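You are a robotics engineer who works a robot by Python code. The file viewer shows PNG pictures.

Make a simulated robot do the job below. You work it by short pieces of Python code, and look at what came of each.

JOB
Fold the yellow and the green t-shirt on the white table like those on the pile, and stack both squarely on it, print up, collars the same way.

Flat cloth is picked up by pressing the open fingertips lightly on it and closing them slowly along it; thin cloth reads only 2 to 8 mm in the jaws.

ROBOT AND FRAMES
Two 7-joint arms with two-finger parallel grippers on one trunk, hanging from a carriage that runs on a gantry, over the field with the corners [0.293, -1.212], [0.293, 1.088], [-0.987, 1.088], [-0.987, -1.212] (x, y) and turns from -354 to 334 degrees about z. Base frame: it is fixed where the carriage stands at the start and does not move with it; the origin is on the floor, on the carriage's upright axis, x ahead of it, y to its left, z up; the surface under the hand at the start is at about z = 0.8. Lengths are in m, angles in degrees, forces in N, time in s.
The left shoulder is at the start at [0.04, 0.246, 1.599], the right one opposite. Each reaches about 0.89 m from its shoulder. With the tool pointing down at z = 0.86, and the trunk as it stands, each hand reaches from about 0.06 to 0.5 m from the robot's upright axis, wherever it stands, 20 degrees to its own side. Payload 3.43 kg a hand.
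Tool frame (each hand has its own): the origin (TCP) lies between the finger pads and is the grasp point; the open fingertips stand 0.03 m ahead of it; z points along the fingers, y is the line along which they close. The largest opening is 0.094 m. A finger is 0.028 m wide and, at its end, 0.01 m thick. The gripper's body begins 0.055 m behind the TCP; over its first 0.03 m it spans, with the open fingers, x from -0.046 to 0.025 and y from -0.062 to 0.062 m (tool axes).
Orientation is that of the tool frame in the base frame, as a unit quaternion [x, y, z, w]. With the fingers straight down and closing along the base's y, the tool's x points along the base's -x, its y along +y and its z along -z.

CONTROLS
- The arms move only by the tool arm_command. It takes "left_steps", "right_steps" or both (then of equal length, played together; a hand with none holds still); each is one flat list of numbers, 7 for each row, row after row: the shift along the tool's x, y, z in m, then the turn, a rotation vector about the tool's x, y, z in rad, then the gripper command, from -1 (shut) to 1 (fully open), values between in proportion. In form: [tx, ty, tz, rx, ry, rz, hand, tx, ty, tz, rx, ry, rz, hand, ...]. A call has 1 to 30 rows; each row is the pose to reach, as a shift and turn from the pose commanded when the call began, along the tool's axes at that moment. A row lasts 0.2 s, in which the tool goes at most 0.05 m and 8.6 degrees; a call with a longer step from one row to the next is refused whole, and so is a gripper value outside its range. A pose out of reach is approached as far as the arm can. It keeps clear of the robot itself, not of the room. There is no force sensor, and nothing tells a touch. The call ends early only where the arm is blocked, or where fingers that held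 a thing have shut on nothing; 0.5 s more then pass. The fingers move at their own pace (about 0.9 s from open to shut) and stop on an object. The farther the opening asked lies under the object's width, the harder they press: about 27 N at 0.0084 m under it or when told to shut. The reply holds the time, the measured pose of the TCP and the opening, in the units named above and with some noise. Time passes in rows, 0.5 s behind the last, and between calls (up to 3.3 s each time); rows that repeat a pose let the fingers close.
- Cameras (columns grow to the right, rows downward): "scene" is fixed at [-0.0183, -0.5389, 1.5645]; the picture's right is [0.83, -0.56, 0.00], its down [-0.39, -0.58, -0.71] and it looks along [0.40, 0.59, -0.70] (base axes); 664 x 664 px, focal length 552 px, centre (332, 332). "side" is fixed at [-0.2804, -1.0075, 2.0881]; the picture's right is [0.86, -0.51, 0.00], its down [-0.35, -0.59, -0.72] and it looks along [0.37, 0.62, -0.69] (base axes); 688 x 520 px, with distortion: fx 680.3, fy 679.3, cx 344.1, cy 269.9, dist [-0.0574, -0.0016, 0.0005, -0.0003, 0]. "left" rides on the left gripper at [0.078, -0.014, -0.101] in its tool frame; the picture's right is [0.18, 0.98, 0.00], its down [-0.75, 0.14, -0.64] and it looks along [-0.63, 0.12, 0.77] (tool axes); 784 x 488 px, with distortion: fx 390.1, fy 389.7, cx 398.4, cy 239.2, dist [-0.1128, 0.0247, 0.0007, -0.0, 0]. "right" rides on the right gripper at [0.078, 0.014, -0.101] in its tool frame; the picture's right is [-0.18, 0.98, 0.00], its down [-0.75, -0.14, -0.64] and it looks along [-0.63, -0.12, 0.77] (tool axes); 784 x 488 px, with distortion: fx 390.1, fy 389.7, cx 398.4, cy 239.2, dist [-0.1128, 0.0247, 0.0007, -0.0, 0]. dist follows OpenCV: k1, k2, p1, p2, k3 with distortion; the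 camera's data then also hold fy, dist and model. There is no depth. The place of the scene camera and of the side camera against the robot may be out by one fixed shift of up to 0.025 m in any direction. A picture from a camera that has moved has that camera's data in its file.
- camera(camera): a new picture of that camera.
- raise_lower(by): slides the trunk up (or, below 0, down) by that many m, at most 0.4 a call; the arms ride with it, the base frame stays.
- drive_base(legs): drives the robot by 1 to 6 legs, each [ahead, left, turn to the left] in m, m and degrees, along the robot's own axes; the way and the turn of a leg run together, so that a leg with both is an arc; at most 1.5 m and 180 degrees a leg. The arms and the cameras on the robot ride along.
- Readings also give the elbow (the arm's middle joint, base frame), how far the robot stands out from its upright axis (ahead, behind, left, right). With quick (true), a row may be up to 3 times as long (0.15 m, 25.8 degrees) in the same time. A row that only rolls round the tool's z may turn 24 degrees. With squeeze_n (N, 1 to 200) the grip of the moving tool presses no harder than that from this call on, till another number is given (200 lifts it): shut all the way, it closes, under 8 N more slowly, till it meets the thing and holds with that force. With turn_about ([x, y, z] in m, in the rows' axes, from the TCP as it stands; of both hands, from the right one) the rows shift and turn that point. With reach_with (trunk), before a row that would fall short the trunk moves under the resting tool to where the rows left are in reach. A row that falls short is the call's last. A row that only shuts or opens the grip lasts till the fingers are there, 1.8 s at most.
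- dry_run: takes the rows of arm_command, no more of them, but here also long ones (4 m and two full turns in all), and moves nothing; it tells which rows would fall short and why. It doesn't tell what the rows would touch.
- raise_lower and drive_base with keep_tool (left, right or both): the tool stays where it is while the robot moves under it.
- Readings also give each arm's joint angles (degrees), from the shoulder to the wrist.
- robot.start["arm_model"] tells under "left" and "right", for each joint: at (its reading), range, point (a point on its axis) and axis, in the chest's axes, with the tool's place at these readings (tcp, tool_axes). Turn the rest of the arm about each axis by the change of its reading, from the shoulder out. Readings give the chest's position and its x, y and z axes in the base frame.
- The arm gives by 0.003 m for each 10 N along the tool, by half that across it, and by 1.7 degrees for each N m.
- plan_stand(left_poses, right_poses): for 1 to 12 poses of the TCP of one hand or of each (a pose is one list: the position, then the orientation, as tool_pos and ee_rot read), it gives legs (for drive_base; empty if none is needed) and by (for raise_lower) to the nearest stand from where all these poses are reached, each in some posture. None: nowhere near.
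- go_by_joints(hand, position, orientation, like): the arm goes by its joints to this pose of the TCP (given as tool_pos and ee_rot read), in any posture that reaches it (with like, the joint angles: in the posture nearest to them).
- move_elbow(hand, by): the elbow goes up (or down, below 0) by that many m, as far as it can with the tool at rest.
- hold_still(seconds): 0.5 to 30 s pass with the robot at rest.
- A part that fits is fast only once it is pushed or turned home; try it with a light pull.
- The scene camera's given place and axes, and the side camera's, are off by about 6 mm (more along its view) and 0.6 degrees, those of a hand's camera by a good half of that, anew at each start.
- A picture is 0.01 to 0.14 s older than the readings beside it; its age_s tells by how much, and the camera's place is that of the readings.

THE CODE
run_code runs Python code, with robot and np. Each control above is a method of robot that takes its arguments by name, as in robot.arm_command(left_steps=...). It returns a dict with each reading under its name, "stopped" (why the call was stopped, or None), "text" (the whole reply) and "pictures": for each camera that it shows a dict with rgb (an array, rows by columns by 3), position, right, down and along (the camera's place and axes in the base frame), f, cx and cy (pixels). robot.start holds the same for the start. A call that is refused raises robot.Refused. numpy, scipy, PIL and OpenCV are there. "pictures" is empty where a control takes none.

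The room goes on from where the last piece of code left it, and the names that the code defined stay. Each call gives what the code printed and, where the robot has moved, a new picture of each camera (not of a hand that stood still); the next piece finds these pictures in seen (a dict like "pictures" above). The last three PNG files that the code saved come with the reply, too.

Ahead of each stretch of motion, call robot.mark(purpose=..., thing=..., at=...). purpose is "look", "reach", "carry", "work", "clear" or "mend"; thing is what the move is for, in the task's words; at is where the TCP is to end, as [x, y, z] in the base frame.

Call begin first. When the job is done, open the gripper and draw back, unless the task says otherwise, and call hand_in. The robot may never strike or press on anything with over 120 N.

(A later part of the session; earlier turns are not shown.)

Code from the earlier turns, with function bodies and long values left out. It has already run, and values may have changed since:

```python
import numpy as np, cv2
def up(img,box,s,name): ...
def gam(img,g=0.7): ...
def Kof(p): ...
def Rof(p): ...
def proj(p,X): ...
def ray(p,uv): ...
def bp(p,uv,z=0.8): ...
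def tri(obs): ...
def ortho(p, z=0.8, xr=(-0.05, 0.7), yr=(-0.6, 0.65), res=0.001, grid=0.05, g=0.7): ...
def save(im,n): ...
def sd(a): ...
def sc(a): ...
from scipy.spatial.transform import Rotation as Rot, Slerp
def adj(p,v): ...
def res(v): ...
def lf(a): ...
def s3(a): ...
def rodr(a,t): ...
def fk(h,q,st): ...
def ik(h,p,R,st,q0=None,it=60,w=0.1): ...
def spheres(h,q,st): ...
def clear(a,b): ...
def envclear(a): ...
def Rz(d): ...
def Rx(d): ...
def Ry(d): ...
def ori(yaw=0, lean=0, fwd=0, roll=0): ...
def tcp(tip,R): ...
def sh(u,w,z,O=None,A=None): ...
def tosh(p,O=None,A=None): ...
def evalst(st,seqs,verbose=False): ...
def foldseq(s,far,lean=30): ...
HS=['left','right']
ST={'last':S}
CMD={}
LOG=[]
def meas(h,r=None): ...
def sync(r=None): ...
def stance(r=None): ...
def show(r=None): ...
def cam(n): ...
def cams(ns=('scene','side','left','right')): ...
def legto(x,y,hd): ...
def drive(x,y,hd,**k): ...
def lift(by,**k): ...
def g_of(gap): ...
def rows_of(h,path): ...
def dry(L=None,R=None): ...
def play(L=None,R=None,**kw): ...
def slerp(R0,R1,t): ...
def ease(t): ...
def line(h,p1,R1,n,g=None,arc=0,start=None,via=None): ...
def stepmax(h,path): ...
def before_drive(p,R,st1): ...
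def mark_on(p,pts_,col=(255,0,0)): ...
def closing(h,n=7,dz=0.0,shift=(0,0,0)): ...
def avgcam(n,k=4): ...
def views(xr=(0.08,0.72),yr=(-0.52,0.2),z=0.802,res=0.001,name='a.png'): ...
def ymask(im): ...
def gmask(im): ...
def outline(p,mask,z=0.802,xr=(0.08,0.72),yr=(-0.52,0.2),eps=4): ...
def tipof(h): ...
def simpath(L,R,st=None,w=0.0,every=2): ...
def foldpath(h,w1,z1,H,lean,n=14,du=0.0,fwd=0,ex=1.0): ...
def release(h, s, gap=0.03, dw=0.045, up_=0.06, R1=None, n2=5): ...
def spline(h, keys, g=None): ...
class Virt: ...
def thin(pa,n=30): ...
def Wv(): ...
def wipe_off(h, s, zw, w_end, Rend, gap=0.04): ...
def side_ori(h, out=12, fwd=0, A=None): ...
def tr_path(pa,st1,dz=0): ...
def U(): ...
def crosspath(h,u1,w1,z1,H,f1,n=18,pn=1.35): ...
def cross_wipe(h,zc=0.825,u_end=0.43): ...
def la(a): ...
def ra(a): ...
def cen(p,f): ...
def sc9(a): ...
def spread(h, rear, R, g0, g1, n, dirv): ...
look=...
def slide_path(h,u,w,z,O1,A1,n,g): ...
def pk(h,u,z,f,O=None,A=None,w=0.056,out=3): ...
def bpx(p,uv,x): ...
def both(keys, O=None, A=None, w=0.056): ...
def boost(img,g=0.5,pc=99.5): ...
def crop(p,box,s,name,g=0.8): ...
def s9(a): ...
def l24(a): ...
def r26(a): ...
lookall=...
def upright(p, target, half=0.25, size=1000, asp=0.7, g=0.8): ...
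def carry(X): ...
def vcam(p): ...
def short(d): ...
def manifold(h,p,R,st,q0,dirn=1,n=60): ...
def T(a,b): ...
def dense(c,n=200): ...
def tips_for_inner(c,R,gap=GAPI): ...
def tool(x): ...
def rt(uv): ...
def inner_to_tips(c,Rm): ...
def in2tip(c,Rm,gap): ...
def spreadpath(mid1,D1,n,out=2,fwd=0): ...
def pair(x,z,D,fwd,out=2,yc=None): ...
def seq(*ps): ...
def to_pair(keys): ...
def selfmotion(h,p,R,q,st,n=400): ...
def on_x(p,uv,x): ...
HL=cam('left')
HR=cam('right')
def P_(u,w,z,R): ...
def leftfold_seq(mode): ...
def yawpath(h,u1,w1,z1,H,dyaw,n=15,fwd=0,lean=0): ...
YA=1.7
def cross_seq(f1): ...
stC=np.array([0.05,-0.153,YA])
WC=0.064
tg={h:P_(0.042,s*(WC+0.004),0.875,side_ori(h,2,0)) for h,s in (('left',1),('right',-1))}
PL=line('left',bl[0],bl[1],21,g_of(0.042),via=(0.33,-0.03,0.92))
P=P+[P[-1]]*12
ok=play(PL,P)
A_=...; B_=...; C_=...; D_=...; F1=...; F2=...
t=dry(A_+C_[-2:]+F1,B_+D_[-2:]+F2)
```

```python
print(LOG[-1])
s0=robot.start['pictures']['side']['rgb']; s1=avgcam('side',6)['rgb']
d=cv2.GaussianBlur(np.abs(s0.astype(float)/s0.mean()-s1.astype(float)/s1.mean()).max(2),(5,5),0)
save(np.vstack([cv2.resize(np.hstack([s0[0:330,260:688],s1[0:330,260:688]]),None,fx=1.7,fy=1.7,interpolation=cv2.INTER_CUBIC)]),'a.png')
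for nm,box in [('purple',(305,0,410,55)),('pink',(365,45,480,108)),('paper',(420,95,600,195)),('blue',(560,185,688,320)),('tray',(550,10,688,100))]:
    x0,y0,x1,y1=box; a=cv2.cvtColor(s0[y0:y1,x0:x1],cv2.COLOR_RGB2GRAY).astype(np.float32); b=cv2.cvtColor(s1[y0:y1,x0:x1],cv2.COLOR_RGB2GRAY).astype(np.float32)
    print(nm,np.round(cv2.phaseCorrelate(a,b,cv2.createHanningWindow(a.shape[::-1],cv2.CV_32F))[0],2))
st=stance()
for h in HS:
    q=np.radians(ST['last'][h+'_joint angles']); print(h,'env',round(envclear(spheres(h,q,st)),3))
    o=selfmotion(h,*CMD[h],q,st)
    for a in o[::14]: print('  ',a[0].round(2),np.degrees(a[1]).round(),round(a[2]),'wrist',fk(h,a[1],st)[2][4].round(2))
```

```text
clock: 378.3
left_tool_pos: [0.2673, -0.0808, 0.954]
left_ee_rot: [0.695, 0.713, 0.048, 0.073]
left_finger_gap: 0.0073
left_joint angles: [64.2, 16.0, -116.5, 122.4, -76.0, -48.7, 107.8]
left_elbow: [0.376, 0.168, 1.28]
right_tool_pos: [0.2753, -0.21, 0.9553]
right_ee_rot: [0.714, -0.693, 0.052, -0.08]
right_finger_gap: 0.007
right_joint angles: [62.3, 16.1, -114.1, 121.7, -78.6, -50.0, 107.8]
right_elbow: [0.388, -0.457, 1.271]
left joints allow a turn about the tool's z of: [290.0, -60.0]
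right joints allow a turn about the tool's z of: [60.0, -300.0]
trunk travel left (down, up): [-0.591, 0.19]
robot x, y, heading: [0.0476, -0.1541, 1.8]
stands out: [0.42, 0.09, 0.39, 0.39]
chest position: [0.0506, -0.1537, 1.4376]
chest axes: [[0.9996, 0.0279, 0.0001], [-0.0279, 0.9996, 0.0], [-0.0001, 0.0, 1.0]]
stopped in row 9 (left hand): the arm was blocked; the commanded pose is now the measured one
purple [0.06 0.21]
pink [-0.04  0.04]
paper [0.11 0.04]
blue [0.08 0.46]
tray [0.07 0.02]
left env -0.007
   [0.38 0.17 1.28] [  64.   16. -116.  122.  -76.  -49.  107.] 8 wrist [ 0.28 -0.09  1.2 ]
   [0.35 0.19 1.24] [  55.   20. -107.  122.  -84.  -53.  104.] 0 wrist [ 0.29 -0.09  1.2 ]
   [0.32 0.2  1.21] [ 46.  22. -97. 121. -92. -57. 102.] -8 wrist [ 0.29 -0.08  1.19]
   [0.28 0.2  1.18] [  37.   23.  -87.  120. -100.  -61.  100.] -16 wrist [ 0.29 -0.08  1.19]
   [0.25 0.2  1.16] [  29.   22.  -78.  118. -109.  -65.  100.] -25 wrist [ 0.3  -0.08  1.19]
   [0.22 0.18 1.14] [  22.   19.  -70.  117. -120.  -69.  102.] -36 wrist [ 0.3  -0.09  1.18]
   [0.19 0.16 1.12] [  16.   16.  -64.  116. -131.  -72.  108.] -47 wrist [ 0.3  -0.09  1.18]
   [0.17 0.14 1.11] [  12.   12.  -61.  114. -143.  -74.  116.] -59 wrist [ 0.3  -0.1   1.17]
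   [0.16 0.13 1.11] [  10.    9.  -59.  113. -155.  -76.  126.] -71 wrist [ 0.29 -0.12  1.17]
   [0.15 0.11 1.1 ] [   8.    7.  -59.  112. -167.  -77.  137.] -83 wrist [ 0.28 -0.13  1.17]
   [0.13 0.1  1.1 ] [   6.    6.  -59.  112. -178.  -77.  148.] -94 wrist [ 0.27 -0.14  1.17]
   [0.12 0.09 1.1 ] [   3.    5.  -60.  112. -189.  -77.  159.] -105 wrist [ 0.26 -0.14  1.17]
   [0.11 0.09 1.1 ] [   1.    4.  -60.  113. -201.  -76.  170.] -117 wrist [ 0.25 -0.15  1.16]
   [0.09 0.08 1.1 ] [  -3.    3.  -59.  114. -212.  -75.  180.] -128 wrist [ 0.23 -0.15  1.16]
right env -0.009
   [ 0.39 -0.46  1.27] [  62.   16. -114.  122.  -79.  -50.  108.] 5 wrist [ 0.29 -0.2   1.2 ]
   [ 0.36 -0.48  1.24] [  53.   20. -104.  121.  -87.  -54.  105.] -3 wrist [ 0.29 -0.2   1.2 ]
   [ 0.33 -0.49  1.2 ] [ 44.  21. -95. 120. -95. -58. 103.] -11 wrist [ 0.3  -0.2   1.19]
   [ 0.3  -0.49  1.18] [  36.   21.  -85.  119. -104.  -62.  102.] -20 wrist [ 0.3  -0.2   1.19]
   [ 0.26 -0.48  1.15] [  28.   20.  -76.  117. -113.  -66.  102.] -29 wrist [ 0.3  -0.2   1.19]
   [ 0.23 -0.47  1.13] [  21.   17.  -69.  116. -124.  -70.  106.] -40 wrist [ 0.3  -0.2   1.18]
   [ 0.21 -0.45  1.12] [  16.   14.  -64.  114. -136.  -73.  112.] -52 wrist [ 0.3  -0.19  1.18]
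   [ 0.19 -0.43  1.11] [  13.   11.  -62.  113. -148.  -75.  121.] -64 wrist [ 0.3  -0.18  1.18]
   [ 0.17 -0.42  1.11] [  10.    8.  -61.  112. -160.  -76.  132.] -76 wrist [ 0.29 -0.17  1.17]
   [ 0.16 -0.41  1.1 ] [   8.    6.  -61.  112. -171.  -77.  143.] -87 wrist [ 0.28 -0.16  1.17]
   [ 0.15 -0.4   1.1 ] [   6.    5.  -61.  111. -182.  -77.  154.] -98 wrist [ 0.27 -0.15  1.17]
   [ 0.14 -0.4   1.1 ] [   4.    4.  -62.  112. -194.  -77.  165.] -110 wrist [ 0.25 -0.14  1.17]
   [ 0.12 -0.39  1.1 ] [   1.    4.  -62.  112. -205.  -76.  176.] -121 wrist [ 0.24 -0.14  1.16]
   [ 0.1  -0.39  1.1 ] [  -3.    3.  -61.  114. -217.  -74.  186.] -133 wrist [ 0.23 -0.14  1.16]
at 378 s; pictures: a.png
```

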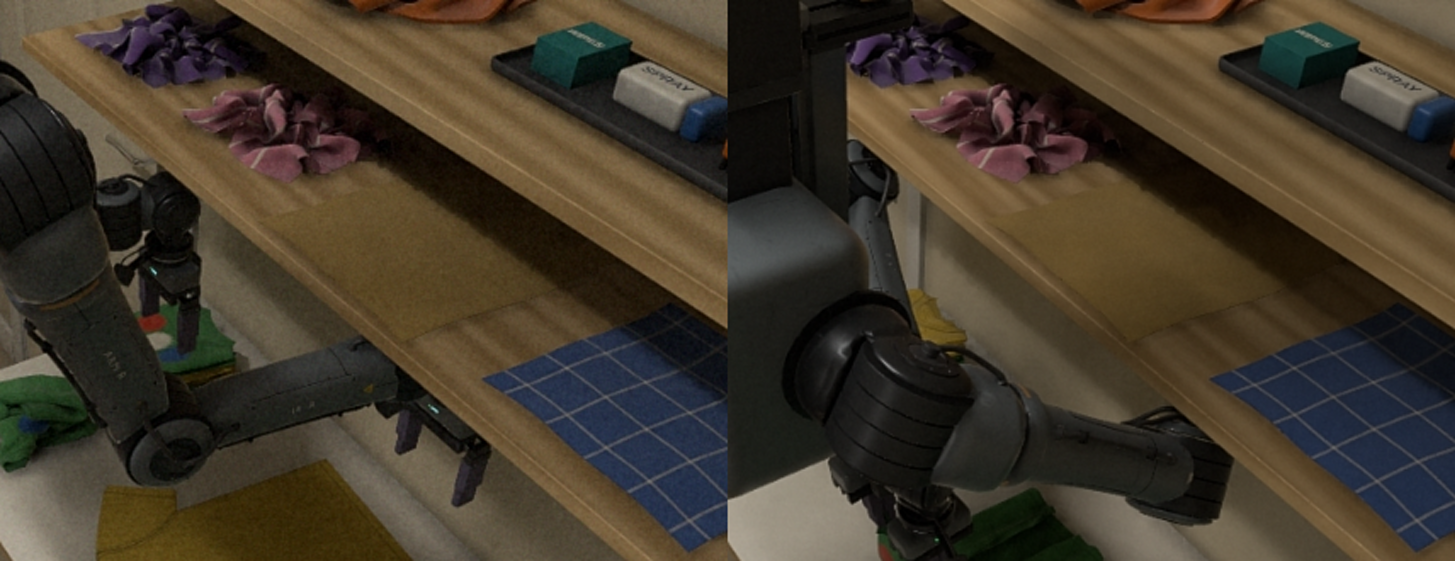

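```python
def track(h,q,poses,st,elbow_gain=0.0):
    # follow poses with least joint motion
    for p,R in poses:
        for k in range(8):
            x,Rx_,ps,axs=fk(h,q,st); e=np.r_[p-x,0.3*Rot.from_matrix(R@Rx_.T).as_rotvec()]
            J=np.vstack([np.cross(axs,x-ps).T,0.3*axs.T]); q=q+np.linalg.pinv(J)@e
    return q
st=stance(); h='left'; q0=np.radians(ST['last'][h+'_joint angles']); p0,R0=CMD[h]; t0=tipof(h); print(t0,tosh(t0))
for x,z,f,o in [(0.272,0.925,10,2),(0.272,0.925,0,2),(0.272,0.925,-6,2),(0.272,0.885,10,2),(0.272,0.885,0,2),(0.272,0.885,20,2),(0.272,0.925,25,2),(0.32,0.925,10,2),(0.32,0.925,25,2),(0.32,0.89,20,2),(0.272,0.925,10,12),(0.272,0.89,10,12),(0.32,0.925,10,14),(0.36,0.92,20,2),(0.36,0.92,10,10)]:
    R1=side_ori(h,o,f); t1=np.array([x,t0[1],z])
    q=track(h,q0,[(tcp(t0+(t1-t0)*a,slerp(R0,R1,a)),slerp(R0,R1,a)) for a in np.linspace(0.1,1,10)],st)
    sm=selfmotion(h,tcp(t1,R1),R1,q,st); sm=[a for a in sm if a[0][2]>1.125] or sm
    j5=[np.degrees(a[1][4]) for a in sm]
    print((x,z,f,o),'arrive',np.degrees(q).round(),'elb',fk(h,q,st)[2][3].round(2),'env %.3f'%envclear(spheres(h,q,st)),'j5 range',round(min(j5)),round(max(j5)),'end',np.degrees(sm[-1][1]).round())
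```

```text
[ 0.27242953 -0.08179162  0.92445843] [[0.15438593 0.06365634]]
(0.272, 0.925, 10, 2) arrive [  64.   16. -117.  122.  -77.  -49.  109.] elb [0.38 0.17 1.28] env -0.007 j5 range -129 -77 end [  18.   16.  -66.  116. -129.  -71.  108.]
(0.272, 0.925, 0, 2) arrive [  65.   20. -112.  120.  -72.  -36.   98.] elb [0.37 0.19 1.29] env -0.011 j5 range -124 -73 end [  17.   16.  -57.  113. -124.  -60.   94.]
(0.272, 0.925, -6, 2) arrive [  65.   21. -110.  117.  -71.  -28.   94.] elb [0.37 0.2  1.29] env -0.012 j5 range -124 -72 end [  17.   14.  -53.  109. -124.  -55.   90.]
(0.272, 0.885, 10, 2) arrive [  61.   17. -119.  116.  -67.  -52.   98.] elb [0.36 0.17 1.26] env 0.009 j5 range -93 -67 end [ 11.  23. -61. 113. -93. -77.  67.]
(0.272, 0.885, 0, 2) arrive [  62.   20. -115.  114.  -65.  -38.   91.] elb [0.36 0.19 1.27] env 0.005 j5 range -106 -66 end [  15.   19.  -58.  107. -106.  -65.   75.]
(0.272, 0.885, 20, 2) arrive [  59.   11. -124.  116.  -74.  -64.  111.] elb [0.36 0.14 1.25] env 0.020 j5 range -78 -54 end [ 29.  32. -91. 118. -54. -80.  55.]
(0.272, 0.925, 25, 2) arrive [  61.    1. -127.  121.  -99.  -63.  144.] elb [0.37 0.08 1.26] env 0.009 j5 range -206 -100 end [  24.   12. -109.  114. -206.  -77.  224.]
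(0.32, 0.925, 10, 2) arrive [  67.   19. -114.  118.  -71.  -44.   98.] elb [0.38 0.19 1.3 ] env -0.019 j5 range -123 -72 end [  17.   15.  -56.  111. -123.  -71.   91.]
(0.32, 0.925, 25, 2) arrive [  64.   10. -121.  119.  -84.  -63.  119.] elb [0.38 0.14 1.28] env -0.007 j5 range -219 -84 end [  24.   14. -101.  111. -219.  -83.  230.]
(0.32, 0.89, 20, 2) arrive [  63.   16. -121.  114.  -65.  -59.   98.] elb [0.37 0.17 1.27] env -0.000 j5 range -70 56 end [  3.  28. -77. 115.  56. -77. -67.]
(0.272, 0.925, 10, 12) arrive [  64.   29. -119.  127.  -50.  -53.   81.] elb [0.35 0.24 1.29] env 0.004 j5 range -78 -50 end [ -6.  26. -40. 125. -78. -73.  35.]
(0.272, 0.89, 10, 12) arrive [  62.   29. -124.  122.  -39.  -52.   71.] elb [0.35 0.24 1.28] env 0.011 j5 range -50 -30 end [-21.  26. -36. 122. -30. -73. -18.]
(0.32, 0.925, 10, 14) arrive [  66.   33. -117.  123.  -45.  -45.   71.] elb [0.35 0.26 1.3 ] env -0.009 j5 range -80 -45 end [  0.  26. -38. 120. -80. -66.  35.]
(0.36, 0.92, 20, 2) arrive [  67.   18. -117.  116.  -68.  -54.   96.] elb [0.38 0.18 1.3 ] env -0.021 j5 range -89 -66 end [  7.  25. -51. 116. -66. -83.  31.]
(0.36, 0.92, 10, 10) arrive [  68.   29. -114.  117.  -52.  -41.   75.] elb [0.36 0.24 1.31] env -0.014 j5 range -89 -53 end [ 10.  22. -41. 112. -89. -67.  45.]
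at 378 s; pictures: none, as the robot has not moved
```

```python
def envs():
    st=stance(); return [round(float(envclear(spheres(h,np.radians(ST['last'][h+'_joint angles']),st))),3) for h in HS]
robot.mark(purpose='mend',thing='green t-shirt: get the elbows clear of the shelf to finish the fold',at=[0.27,-0.078,0.905])
r=lift(-0.04); print(r['stopped']); show(); print(envs())
PL,P=[spline(h,[(4,sh(0.158,s*(WC-0.003),0.872),side_ori(h,13,13),None)]) for h,s in (('left',1),('right',-1))]
t=dry(PL,P); print(t)
if 'every row' in t:
    play(PL,P); show(); print(envs())
    st=stance()
    for h in HS:
        sm=selfmotion(h,*CMD[h],np.radians(ST['last'][h+'_joint angles']),st)
        for a in sm[::25]: print('  ',h,a[0].round(2),np.degrees(a[1]).round(),round(a[2]))
```

```text
None
t 379.4 stopped None stance [ 0.051 -0.154  1.599  1.398]
  left tcp [ 0.2672 -0.0811  0.9141] err mm [0. 0. 0.] z [ 0.17 -0.03 -0.98] gap 0.0073 q [64.2, 15.9, -116.6, 122.4, -76.0, -48.8, 107.9] elb [0.376, 0.167, 1.24]
  right tcp [ 0.2754 -0.2099  0.9158] err mm [0. 0. 0.] z [ 0.18  0.05 -0.98] gap 0.007 q [62.2, 16.3, -113.9, 121.7, -78.7, -50.0, 107.6] elb [0.388, -0.458, 1.2311]
[0.027, 0.029]
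every row is in reach
  >> ["left joints allow a turn about the tool's z of: [260.0, -290.0]", "right joints allow a turn about the tool's z of: [290.0, -270.0]"]
t 380.7 stopped None stance [ 0.051 -0.154  1.593  1.398]
  left tcp [ 0.2692 -0.0774  0.9007] err mm [-0.1  0.4  0.2] z [ 0.23 -0.22 -0.95] gap 0.0073 q [63.8, 29.3, -123.6, 125.6, -39.9, -56.6, 72.9] elb [0.349, 0.244, 1.246]
  right tcp [ 0.2731 -0.2131  0.9003] err mm [-0.3  0.1 -0.2] z [ 0.22  0.23 -0.95] gap 0.007 q [61.4, 30.1, -120.7, 125.2, -41.3, -57.0, 71.5] elb [0.363, -0.538, 1.237]
[0.034, 0.032]
   left [0.35 0.24 1.25] [  63.   30. -123.  126.  -40.  -56.   72.] 18
   left [0.29 0.28 1.2 ] [  48.   38. -105.  125.  -45.  -60.   59.] 19
   left [0.22 0.3  1.16] [ 31.  41. -87. 125. -47. -63.  46.] 19
   left [0.16 0.3  1.13] [ 14.  41. -69. 125. -47. -66.  32.] 19
   left [0.09 0.28 1.11] [ -2.  37. -54. 125. -42. -69.  15.] 19
   left [0.03 0.26 1.1 ] [-14.  32. -44. 126. -32. -72.  -6.] 18
   left [-0.01  0.23  1.1 ] [-22.  27. -39. 126. -17. -73. -28.] 18
   right [ 0.36 -0.54  1.24] [  61.   31. -120.  125.  -42.  -57.   71.] 19
   right [ 0.3  -0.57  1.19] [  45.   38. -102.  125.  -46.  -60.   58.] 19
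   right [ 0.24 -0.59  1.15] [ 28.  40. -84. 125. -48. -64.  45.] 19
   right [ 0.17 -0.59  1.13] [ 11.  40. -67. 125. -47. -67.  30.] 19
   right [ 0.11 -0.58  1.11] [ -4.  36. -52. 125. -42. -70.  12.] 19
   right [ 0.05 -0.56  1.1 ] [-15.  31. -43. 126. -30. -72.  -9.] 18
at 381 s; pictures: scene, right, left, side
```

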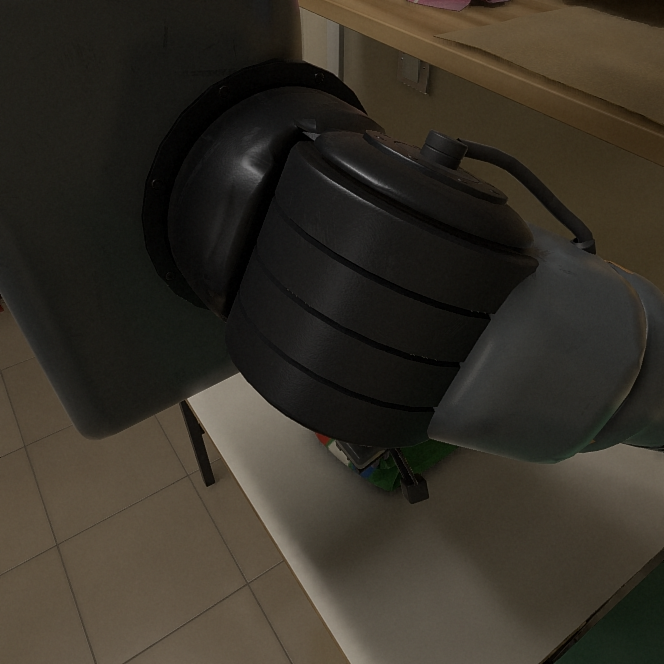

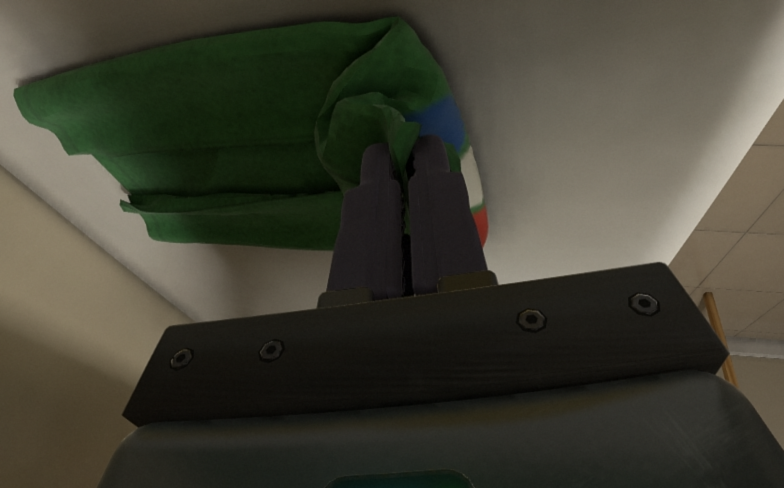

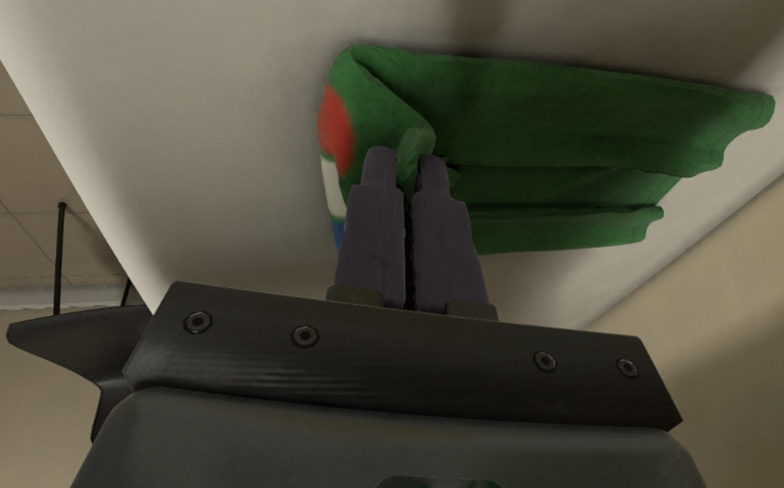

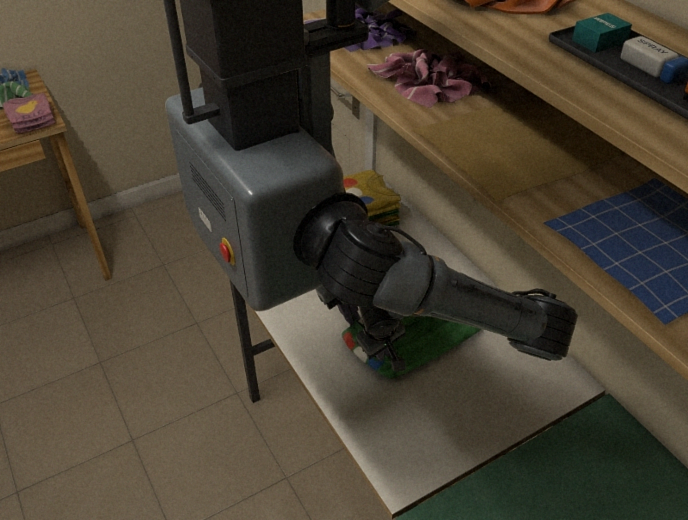

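```python
for h in HS:
    z=ST['last'][h+'_elbow'][2]
    r=robot.move_elbow(hand=h,by=float(1.096-z)); ST['last']=r; print(r['stopped'])
sync(); show(); print(envs())
def rest_of_fold():
    return [spline(h,[(3,sh(0.215,s*(WC-0.002),0.905),side_ori(h,10,10),None),(4,sh(0.30,s*WC,0.895),side_ori(h,5,0),None),(4,sh(0.365,s*WC,0.848),side_ori(h,2,-14),None),(3,sh(0.384,s*WC,0.830),side_ori(h,2,-20),None)]) for h,s in (('left',1),('right',-1))]
PL,P=rest_of_fold(); print(dry(PL,P),stepmax('left',PL))
st=stance()
for h,pa in (('left',PL),('right',P)):
    q=np.radians(ST['last'][h+'_joint angles'])
    for i,(p,R,g) in enumerate(pa):
        q=track(h,q,[(p,R)],st)
        if i%2==1: print(h,i+1,np.degrees(q).round(),fk(h,q,st)[2][3].round(2),round(envclear(spheres(h,q,st)),3))
```

```text
None
None
t 385.9 stopped None stance [ 0.05  -0.154  1.593  1.398]
  left tcp [ 0.2682 -0.0773  0.8999] err mm [0. 0. 0.] z [ 0.23 -0.22 -0.95] gap 0.0073 q [-5.4, 36.2, -51.0, 125.4, -39.9, -70.1, 9.4] elb [0.071, 0.274, 1.11]
  right tcp [ 0.2719 -0.2128  0.9001] err mm [0. 0. 0.] z [ 0.21  0.23 -0.95] gap 0.007 q [-18.4, 29.3, -41.2, 125.8, -24.2, -72.8, -17.3] elb [0.027, -0.548, 1.101]
[0.187, 0.173]
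every row is in reach (np.float64(0.025), np.float64(3.6))
left 2 [ -21.  -18.    0.  120. -107.  -94.    7.] [ 0.   -0.01  1.09] 0.187
left 4 [ -16.  -26.    6.  116.  -91. -102.  -15.] [ 0.03 -0.05  1.1 ] 0.187
left 6 [  -6.  -28.   10.  106.  -83. -110.  -22.] [ 0.08 -0.06  1.1 ] 0.187
left 8 [   4.  -27.   12.   93.  -77. -114.  -23.] [ 0.14 -0.05  1.09] 0.181
left 10 [  15.  -21.   11.   74.  -72. -112.  -21.] [ 0.2  -0.02  1.1 ] 0.133
left 12 [  23.  -16.    9.   59.  -67. -107.  -21.] [0.24 0.01 1.11] 0.1
left 14 [  29.  -13.    6.   47.  -62. -103.  -22.] [0.27 0.03 1.12] 0.075
right 2 [-25.   6. -20. 126. -45. -85. -26.] [-0.02 -0.43  1.08] 0.173
right 4 [-20.  -7. -13. 120. -46. -94. -36.] [ 0.01 -0.35  1.07] 0.173
right 6 [ -11.  -13.   -9.  110.  -44. -102.  -41.] [ 0.06 -0.32  1.07] 0.173
right 8 [  -1.  -15.   -6.   98.  -42. -106.  -43.] [ 0.12 -0.31  1.07] 0.173
right 10 [  10.  -15.   -3.   82.  -39. -106.  -44.] [ 0.18 -0.31  1.08] 0.13
right 12 [  18.  -14.   -2.   68.  -36. -105.  -46.] [ 0.22 -0.31  1.09] 0.096
right 14 [  23.  -14.   -1.   58.  -34. -104.  -47.] [ 0.25 -0.31  1.11] 0.071
at 386 s; pictures: scene, side
```

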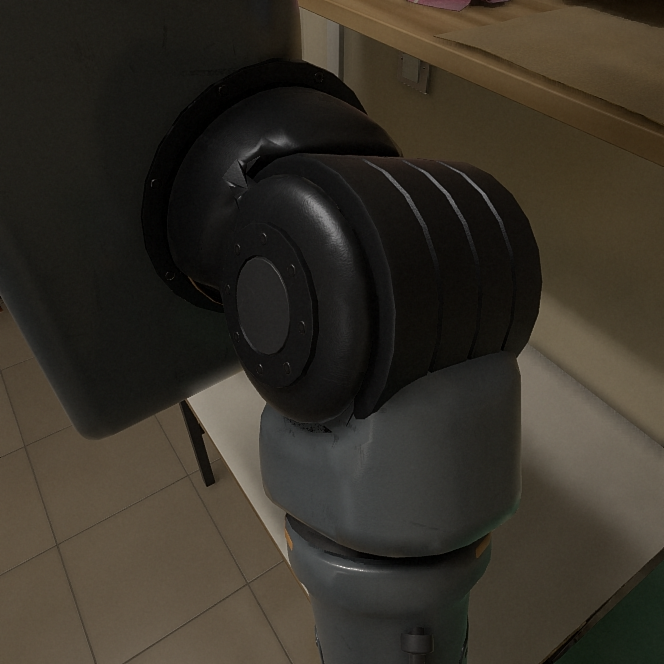

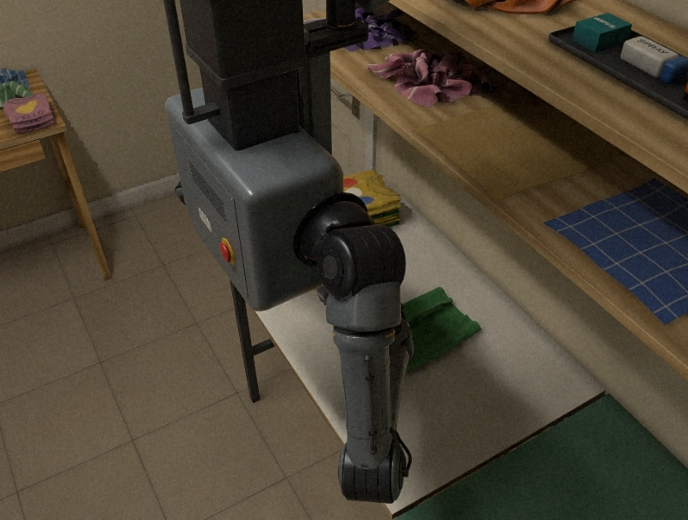

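```python
show()
def keyspath(keys):
    return [spline(h,[(n,sh(u,s*w,z),side_ori(h,o,f),None) for n,u,w,z,o,f in keys]) for h,s in (('left',1),('right',-1))]
var={'a':[(4,0.225,0.061,0.885,14,24),(4,0.30,0.061,0.875,13,16),(4,0.362,0.063,0.845,6,-4),(3,0.384,0.064,0.830,3,-16)],
     'b':[(4,0.225,0.060,0.885,17,22),(4,0.30,0.060,0.875,15,14),(4,0.362,0.062,0.845,8,-4),(3,0.384,0.064,0.830,3,-16)],
     'c':[(4,0.225,0.061,0.89,14,30),(4,0.30,0.061,0.88,10,22),(4,0.362,0.063,0.845,4,0),(3,0.384,0.064,0.830,2,-16)]}
st=stance()
for k,keys in var.items():
    PL,P=keyspath(keys); print(k,dry(PL,P)[:160],stepmax('left',PL))
    for h,pa in (('left',PL),('right',P)):
        q=np.radians(ST['last'][h+'_joint angles']); j5=[];j2=[];j6=[]
        for i,(p,R,g) in enumerate(pa):
            q=track(h,q,[(p,R)],st); j5.append(round(np.degrees(q[4]))); j2.append(round(np.degrees(q[1]))); j6.append(round(np.degrees(q[5])))
        print('  ',h,'j5',j5[::2],'j2',j2[::2],'j6',j6[::2])
```

```text
t 385.9 stopped None stance [ 0.05  -0.154  1.593  1.398]
  left tcp [ 0.2682 -0.0773  0.8999] err mm [0. 0. 0.] z [ 0.23 -0.22 -0.95] gap 0.0073 q [-5.4, 36.2, -51.0, 125.4, -39.9, -70.1, 9.4] elb [0.071, 0.274, 1.11]
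  right tcp [ 0.2719 -0.2128  0.9001] err mm [0. 0. 0.] z [ 0.21  0.23 -0.95] gap 0.007 q [-18.4, 29.3, -41.2, 125.8, -24.2, -72.8, -17.3] elb [0.027, -0.548, 1.101]
a every row is in reach (np.float64(0.021), np.float64(5.3))
   left j5 [-33, -18, -29, -54, -79, -92, -94, -89] j2 [39, 42, 39, 29, 17, 9, 4, -1] j6 [-69, -67, -65, -65, -66, -65, -62, -60]
   right j5 [-20, -9, -21, -46, -67, -72, -68, -62] j2 [32, 37, 32, 17, -1, -12, -14, -13] j6 [-71, -68, -68, -71, -82, -94, -100, -101]
b every row is in reach (np.float64(0.021), np.float64(4.8))
   left j5 [-36, -26, -37, -59, -78, -88, -91, -89] j2 [38, 41, 38, 29, 21, 14, 8, 1] j6 [-68, -64, -62, -60, -59, -56, -54, -52]
   right j5 [-23, -20, -34, -57, -79, -88, -83, -74] j2 [30, 32, 26, 13, -3, -14, -14, -12] j6 [-71, -67, -66, -71, -81, -95, -100, -99]
c every row is in reach (np.float64(0.022), np.float64(5.7))
   left j5 [-24, 9, 1, -33, -66, -90, -96, -89] j2 [41, 45, 44, 36, 20, 6, 0, -3] j6 [-69, -67, -66, -67, -70, -75, -75, -71]
   right j5 [-13, 14, 7, -24, -52, -65, -64, -59] j2 [36, 43, 42, 32, 13, -5, -12, -13] j6 [-71, -67, -66, -69, -77, -89, -98, -102]
at 386 s; pictures: scene, side
```

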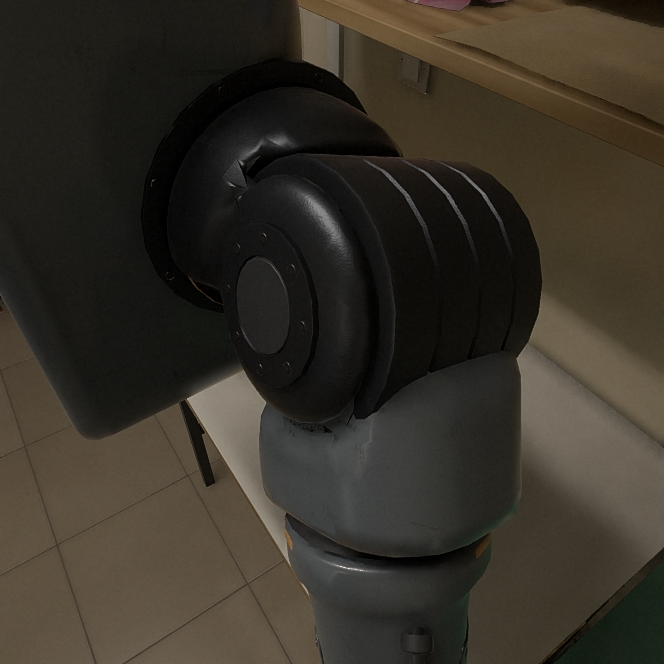

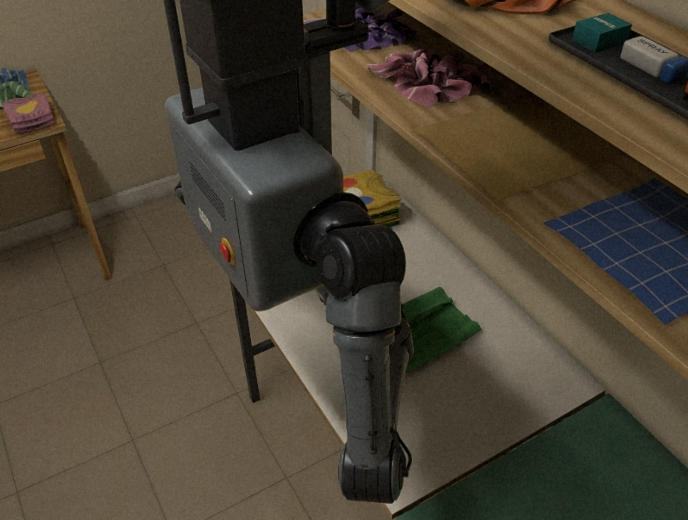

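```python
st=stance()
var={'c':[(4,0.225,0.062,0.89,8,26),(4,0.30,0.064,0.88,2,16),(4,0.362,0.064,0.845,1,-4),(3,0.384,0.064,0.830,1,-18)],
     'd':[(4,0.225,0.062,0.895,8,18),(4,0.30,0.064,0.885,2,8),(4,0.362,0.064,0.845,1,-8),(3,0.384,0.064,0.830,1,-18)],
     'e':[(4,0.225,0.062,0.885,5,32),(4,0.30,0.064,0.88,1,20),(4,0.362,0.064,0.845,1,-2),(3,0.384,0.064,0.830,1,-18)]}
for k,keys in var.items():
    PL,P=keyspath(keys); print(k,dry(PL,P)[:200],stepmax('left',PL))
    for h,pa in (('left',PL),('right',P)):
        qn=np.radians(ST['last'][h+'_joint angles']); sm=selfmotion(h,*CMD[h],qn,st)
        for nm,q in (('now',qn),('lower',min(sm,key=lambda a:abs(a[0][0]+0.01))[1])):
            j5=[];j2=[];j6=[]; e0=fk(h,q,st)[2][3].round(3)
            for i,(p,R,g) in enumerate(pa):
                q=track(h,q,[(p,R)],st); j5.append(round(np.degrees(q[4]))); j2.append(round(np.degrees(q[1]))); j6.append(round(np.degrees(q[5])))
            print('  ',h,nm,e0,'j5',j5[::2],'j2',j2[::2],'j6',j6[::2])
```

```text
c every row is in reach (np.float64(0.022), np.float64(5.0))
   left now [0.071 0.274 1.11 ] j5 [-31, -14, -21, -38, -44, -46, -44, -40] j2 [38, 42, 36, 20, 4, -7, -11, -13] j6 [-72, -74, -77, -83, -90, -96, -101, -103]
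   left lower [-0.012  0.233  1.103] j5 [-9, 8, 1, -11, -16, -18, -18, -17] j2 [33, 40, 35, 20, 7, -4, -9, -12] j6 [-73, -74, -77, -83, -90, -95, -100, -103]
   right now [ 0.027 -0.548  1.101] j5 [-15, 1, -5, -18, -23, -25, -24, -23] j2 [34, 40, 35, 20, 6, -4, -10, -13] j6 [-73, -74, -77, -83, -90, -95, -100, -103]
   right lower [ 0.007 -0.537  1.101] j5 [-8, 8, 2, -9, -15, -17, -17, -16] j2 [32, 39, 34, 20, 7, -4, -9, -12] j6 [-74, -74, -77, -83, -90, -95, -100, -103]
d every row is in reach (np.float64(0.022), np.float64(4.0))
   left now [0.071 0.274 1.11 ] j5 [-46, -54, -65, -69, -67, -63, -59, -55] j2 [33, 26, 12, -4, -12, -14, -14, -13] j6 [-73, -78, -85, -95, -101, -103, -103, -103]
   left lower [-0.012  0.233  1.103] j5 [-18, -17, -21, -24, -24, -24, -23, -21] j2 [27, 26, 17, 6, -2, -8, -11, -12] j6 [-75, -79, -84, -92, -97, -100, -102, -103]
   right now [ 0.027 -0.548  1.101] j5 [-25, -25, -30, -33, -33, -32, -30, -28] j2 [28, 26, 16, 4, -4, -9, -11, -13] j6 [-75, -79, -84, -92, -98, -100, -102, -103]
   right lower [ 0.007 -0.537  1.101] j5 [-16, -15, -19, -21, -22, -21, -20, -19] j2 [26, 26, 17, 6, -2, -8, -11, -12] j6 [-76, -79, -84, -92, -97, -100, -102, -103]
e every row is in reach (np.float64(0.022), np.float64(5.5))
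   left now [0.071 0.274 1.11 ] j5 [-20, 12, 11, -7, -17, -21, -22, -20] j2 [41, 40, 38, 29, 12, -2, -9, -12] j6 [-72, -77, -79, -81, -87, -93, -99, -103]
   left lower [-0.012  0.233  1.103] j5 [-1, 33, 32, 12, 3, -2, -3, -3] j2 [37, 39, 37, 28, 12, 0, -7, -11] j6 [-73, -76, -78, -81, -87, -93, -99, -103]
   right now [ 0.027 -0.548  1.101] j5 [-7, 25, 24, 6, -3, -8, -9, -8] j2 [38, 39, 37, 28, 12, -1, -8, -12] j6 [-73, -77, -78, -81, -87, -93, -99, -103]
   right lower [ 0.007 -0.537  1.101] j5 [0, 33, 31, 13, 3, -1, -3, -3] j2 [37, 38, 36, 28, 12, -1, -8, -12] j6 [-73, -76, -78, -81, -87, -93, -99, -103]
at 386 s; pictures: scene, side
```

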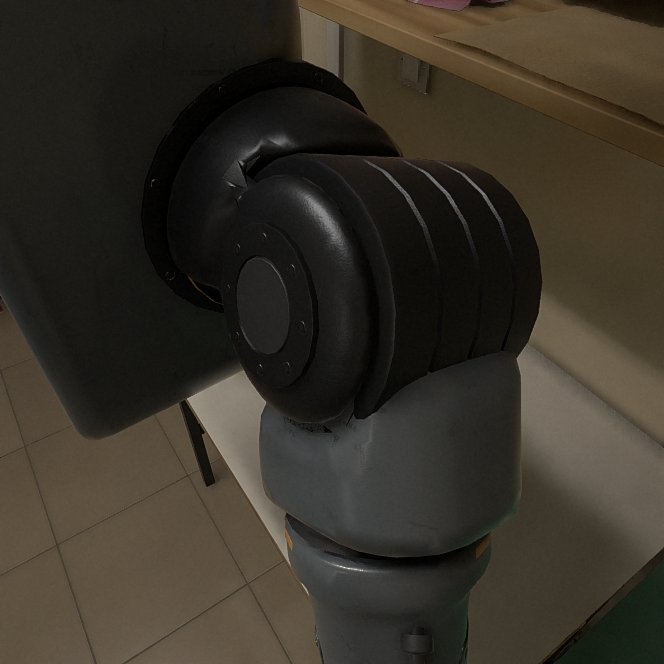

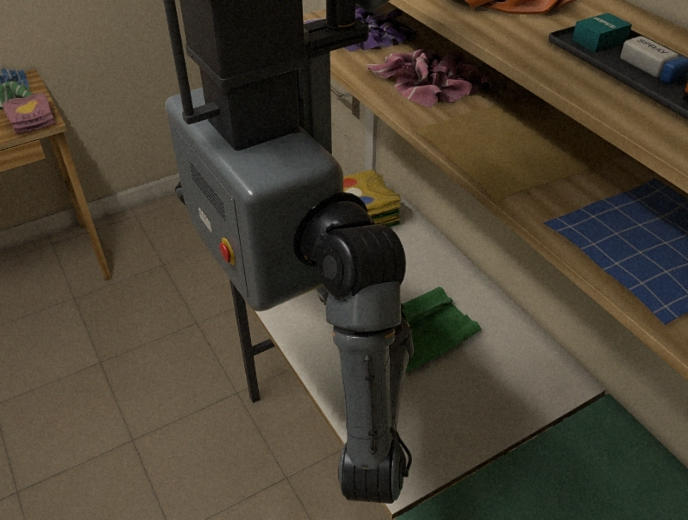

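```python
PL,P=keyspath([(4,0.225,0.062,0.892,5,32),(4,0.30,0.064,0.886,1.5,20),(4,0.362,0.064,0.848,1.5,-2),(3,0.384,0.064,0.831,1.5,-18)])
t=dry(PL,P); print(t)
if 'every row' in t:
    robot.mark(purpose='work',thing='green t-shirt: fold it in half',at=[float(x) for x in PL[-1][0]])
    ok=play(PL[:6],P[:6]); show(); print(envs())
    if ok and max(ST['last'][h+'_elbow'][2] for h in HS)<1.15:
        t=dry(PL[6:],P[6:]); print(t)
        if 'every row' in t: play(PL[6:],P[6:]); show(); print(envs())
    look(0.815,(0.28,0.62),(-0.31,0.03))
    save(np.hstack([crop(HL,(100,0,700,330),1.35,None,0.55),crop(HR,(100,0,700,330),1.35,None,0.55)]),'b.png')
```

```text
every row is in reach
  >> ["left joints allow a turn about the tool's z of: [290.0, -270.0]", "right joints allow a turn about the tool's z of: [240.0, -290.0]"]
t 388.4 stopped None stance [ 0.05  -0.154  1.599  1.398]
  left tcp [ 0.3678 -0.0779  0.9178] err mm [ 0.  -0.   0.6] z [ 0.44 -0.05 -0.9 ] gap 0.0073 q [14.7, 35.9, -70.4, 120.3, -7.1, -79.5, -8.5] elb [0.163, 0.271, 1.118]
  right tcp [ 0.3718 -0.2074  0.9177] err mm [ 0.1 -0.1  0.5] z [ 0.44  0.07 -0.89] gap 0.007 q [14.5, 34.9, -75.0, 119.7, 13.8, -79.7, -26.2] elb [0.184, -0.565, 1.114]
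[0.174, 0.159]
every row is in reach
  >> ["left joints allow a turn about the tool's z of: [0.0, -60.0]", "right joints allow a turn about the tool's z of: [70.0, 0.0]"]
t 393.0 stopped None stance [ 0.051 -0.154  1.599  1.398]
  left tcp [ 0.5125 -0.0731  0.8607] err mm [1.3 0.5 1.2] z [-0.3  -0.04 -0.95] gap 0.007 q [19.3, -11.0, -14.3, 65.0, 7.6, -103.0, -79.4] elb [0.224, 0.025, 1.095]
  right tcp [ 0.5172 -0.2036  0.861 ] err mm [ 2.2 -0.5  1.5] z [-0.3   0.01 -0.95] gap 0.0066 q [20.3, -10.9, -17.4, 63.6, 16.1, -102.8, -85.3] elb [0.238, -0.321, 1.098]
[0.082, 0.077]
at 394 s; pictures: scene, right, left, side, a.png, b.png
```

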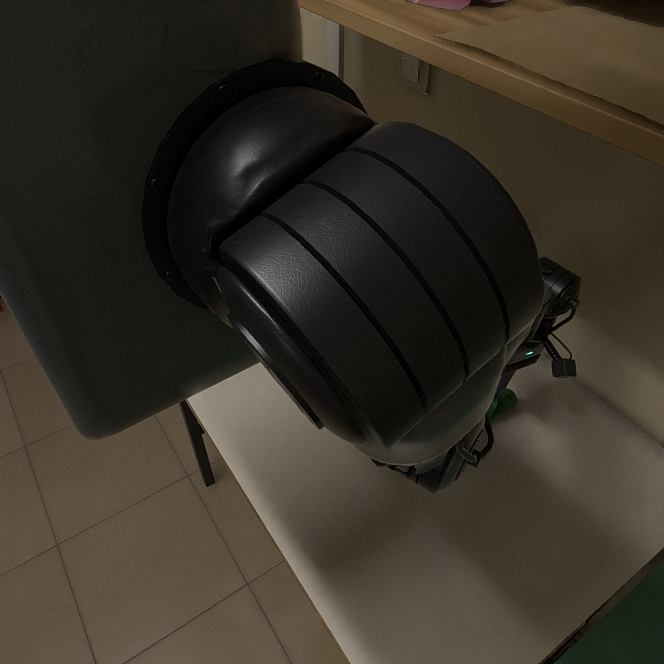

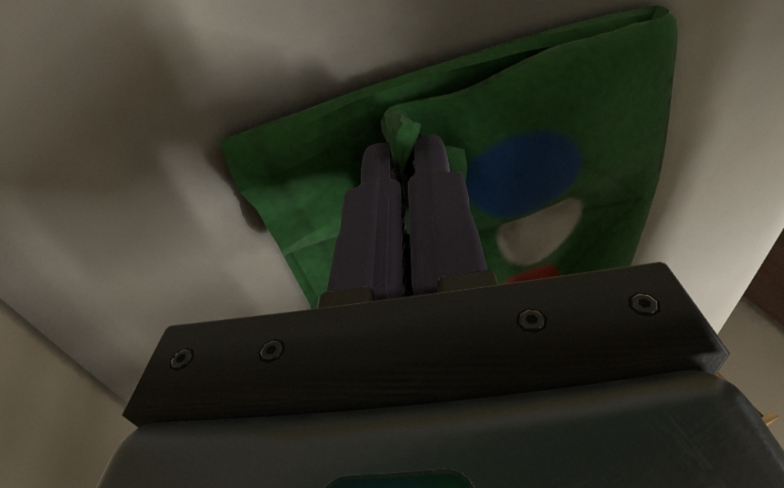

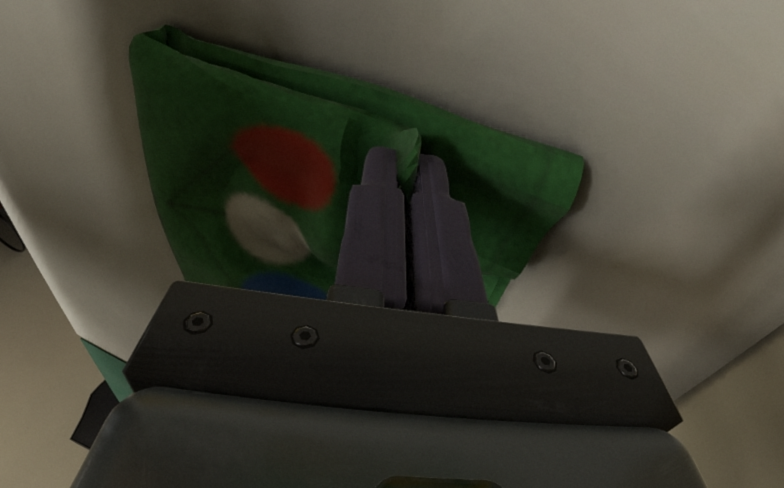

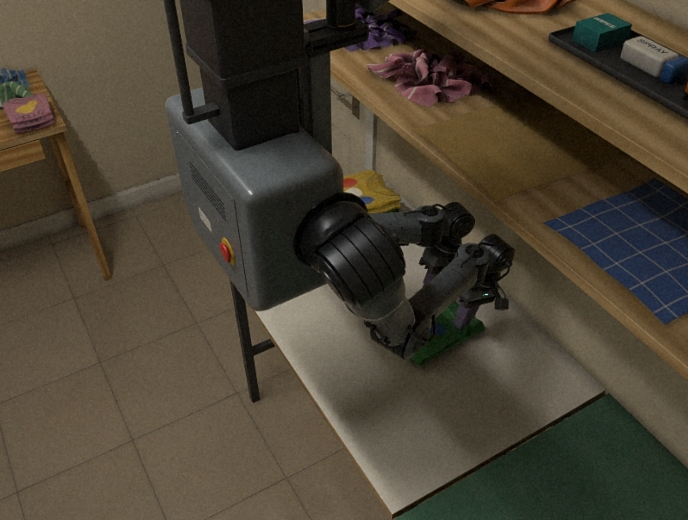

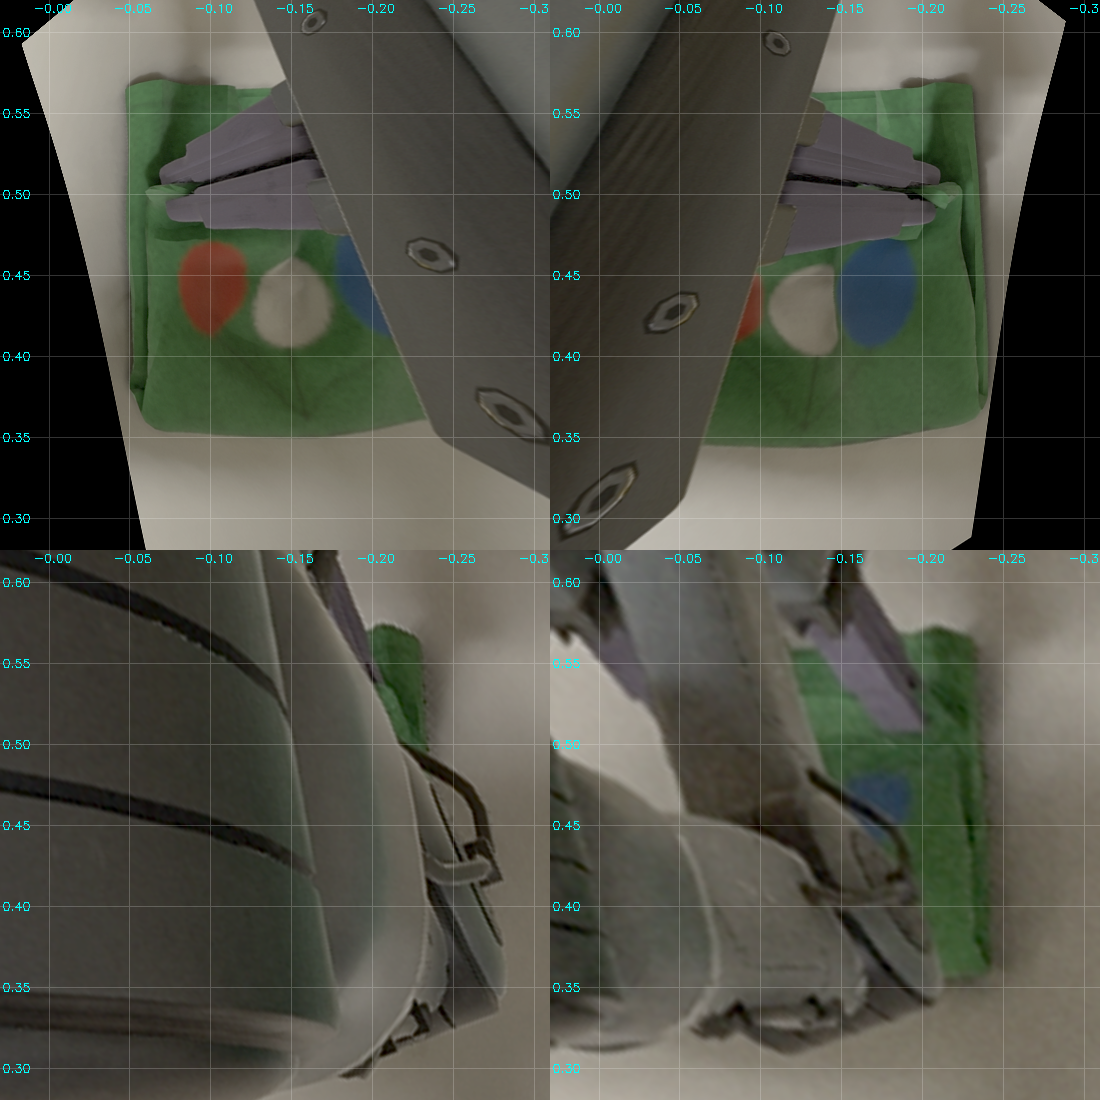

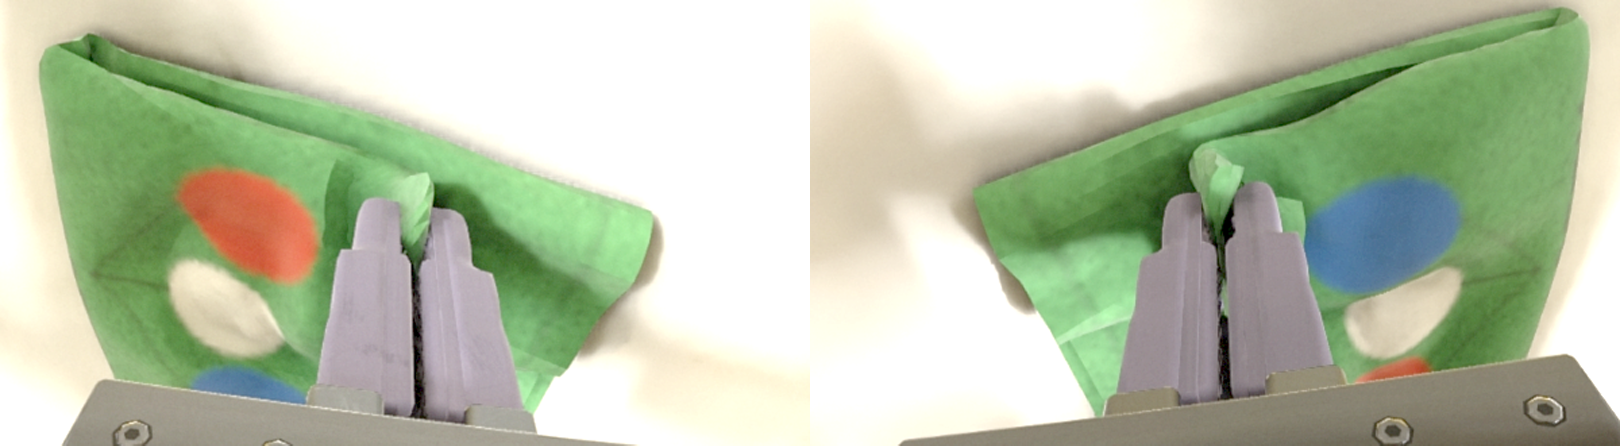

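```python
def relpath(h,s):
    return spline(h,[(2,sh(0.391,s*WC,0.827),side_ori(h,1.5,-15),None),(2,sh(0.400,s*WC,0.827),side_ori(h,1.5,-11),g_of(0.028)),(2,sh(0.404,s*WC,0.830),side_ori(h,1.5,-4),None),
                     (5,sh(0.462,s*WC,0.829),side_ori(h,1.5,6),None),(4,sh(0.452,s*WC,0.895),side_ori(h,2,10),None)])
PL,P=relpath('left',1),relpath('right',-1)
t=dry(PL,P); print(t,stepmax('left',PL))
st=stance()
for h,pa in (('left',PL),('right',P)):
    q=np.radians(ST['last'][h+'_joint angles']); o=[]
    for p,R,g in pa:
        q=track(h,q,[(p,R)],st); o.append((round(np.degrees(q[4])),round(envclear(spheres(h,q,st)),3)))
    print(h,o[::2])
if 'every row' in t:
    robot.mark(purpose='clear',thing='green t-shirt: folded in half',at=[float(x) for x in PL[-1][0]])
    play(PL,P); show(); print(envs())
    look(0.82,(0.30,0.64),(-0.31,0.03))
    save(np.hstack([crop(HL,(0,0,600,330),1.35,None,0.55),crop(HR,(184,0,784,330),1.35,None,0.55)]),'b.png')
```

```text
every row is in reach (np.float64(0.025), np.float64(3.5))
left [(8, np.float64(0.084)), (8, np.float64(0.086)), (8, np.float64(0.09)), (9, np.float64(0.091)), (8, np.float64(0.068)), (8, np.float64(0.057)), (9, np.float64(0.063)), (10, np.float64(0.075))]
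right [(16, np.float64(0.08)), (16, np.float64(0.083)), (17, np.float64(0.087)), (17, np.float64(0.087)), (17, np.float64(0.064)), (16, np.float64(0.054)), (18, np.float64(0.059)), (20, np.float64(0.072))]
  >> ["left joints allow a turn about the tool's z of: [250.0, -100.0]", "right joints allow a turn about the tool's z of: [80.0, -260.0]"]
t 401.2 stopped None stance [ 0.05  -0.154  1.599  1.397]
  left tcp [ 0.5656 -0.0711  0.9253] err mm [0.9 0.6 0.8] z [ 0.17 -0.03 -0.98] gap 0.028 q [14.6, -3.9, -25.0, 85.4, 15.2, -90.6, -79.8] elb [0.197, 0.06, 1.078]
  right tcp [ 0.5701 -0.2025  0.926 ] err mm [ 1.6 -0.7  1.5] z [ 0.18  0.04 -0.98] gap 0.0276 q [15.0, -4.4, -26.6, 84.7, 21.8, -90.0, -85.1] elb [0.211, -0.355, 1.08]
[0.074, 0.071]
at 401 s; pictures: scene, right, left, side, a.png, b.png
```

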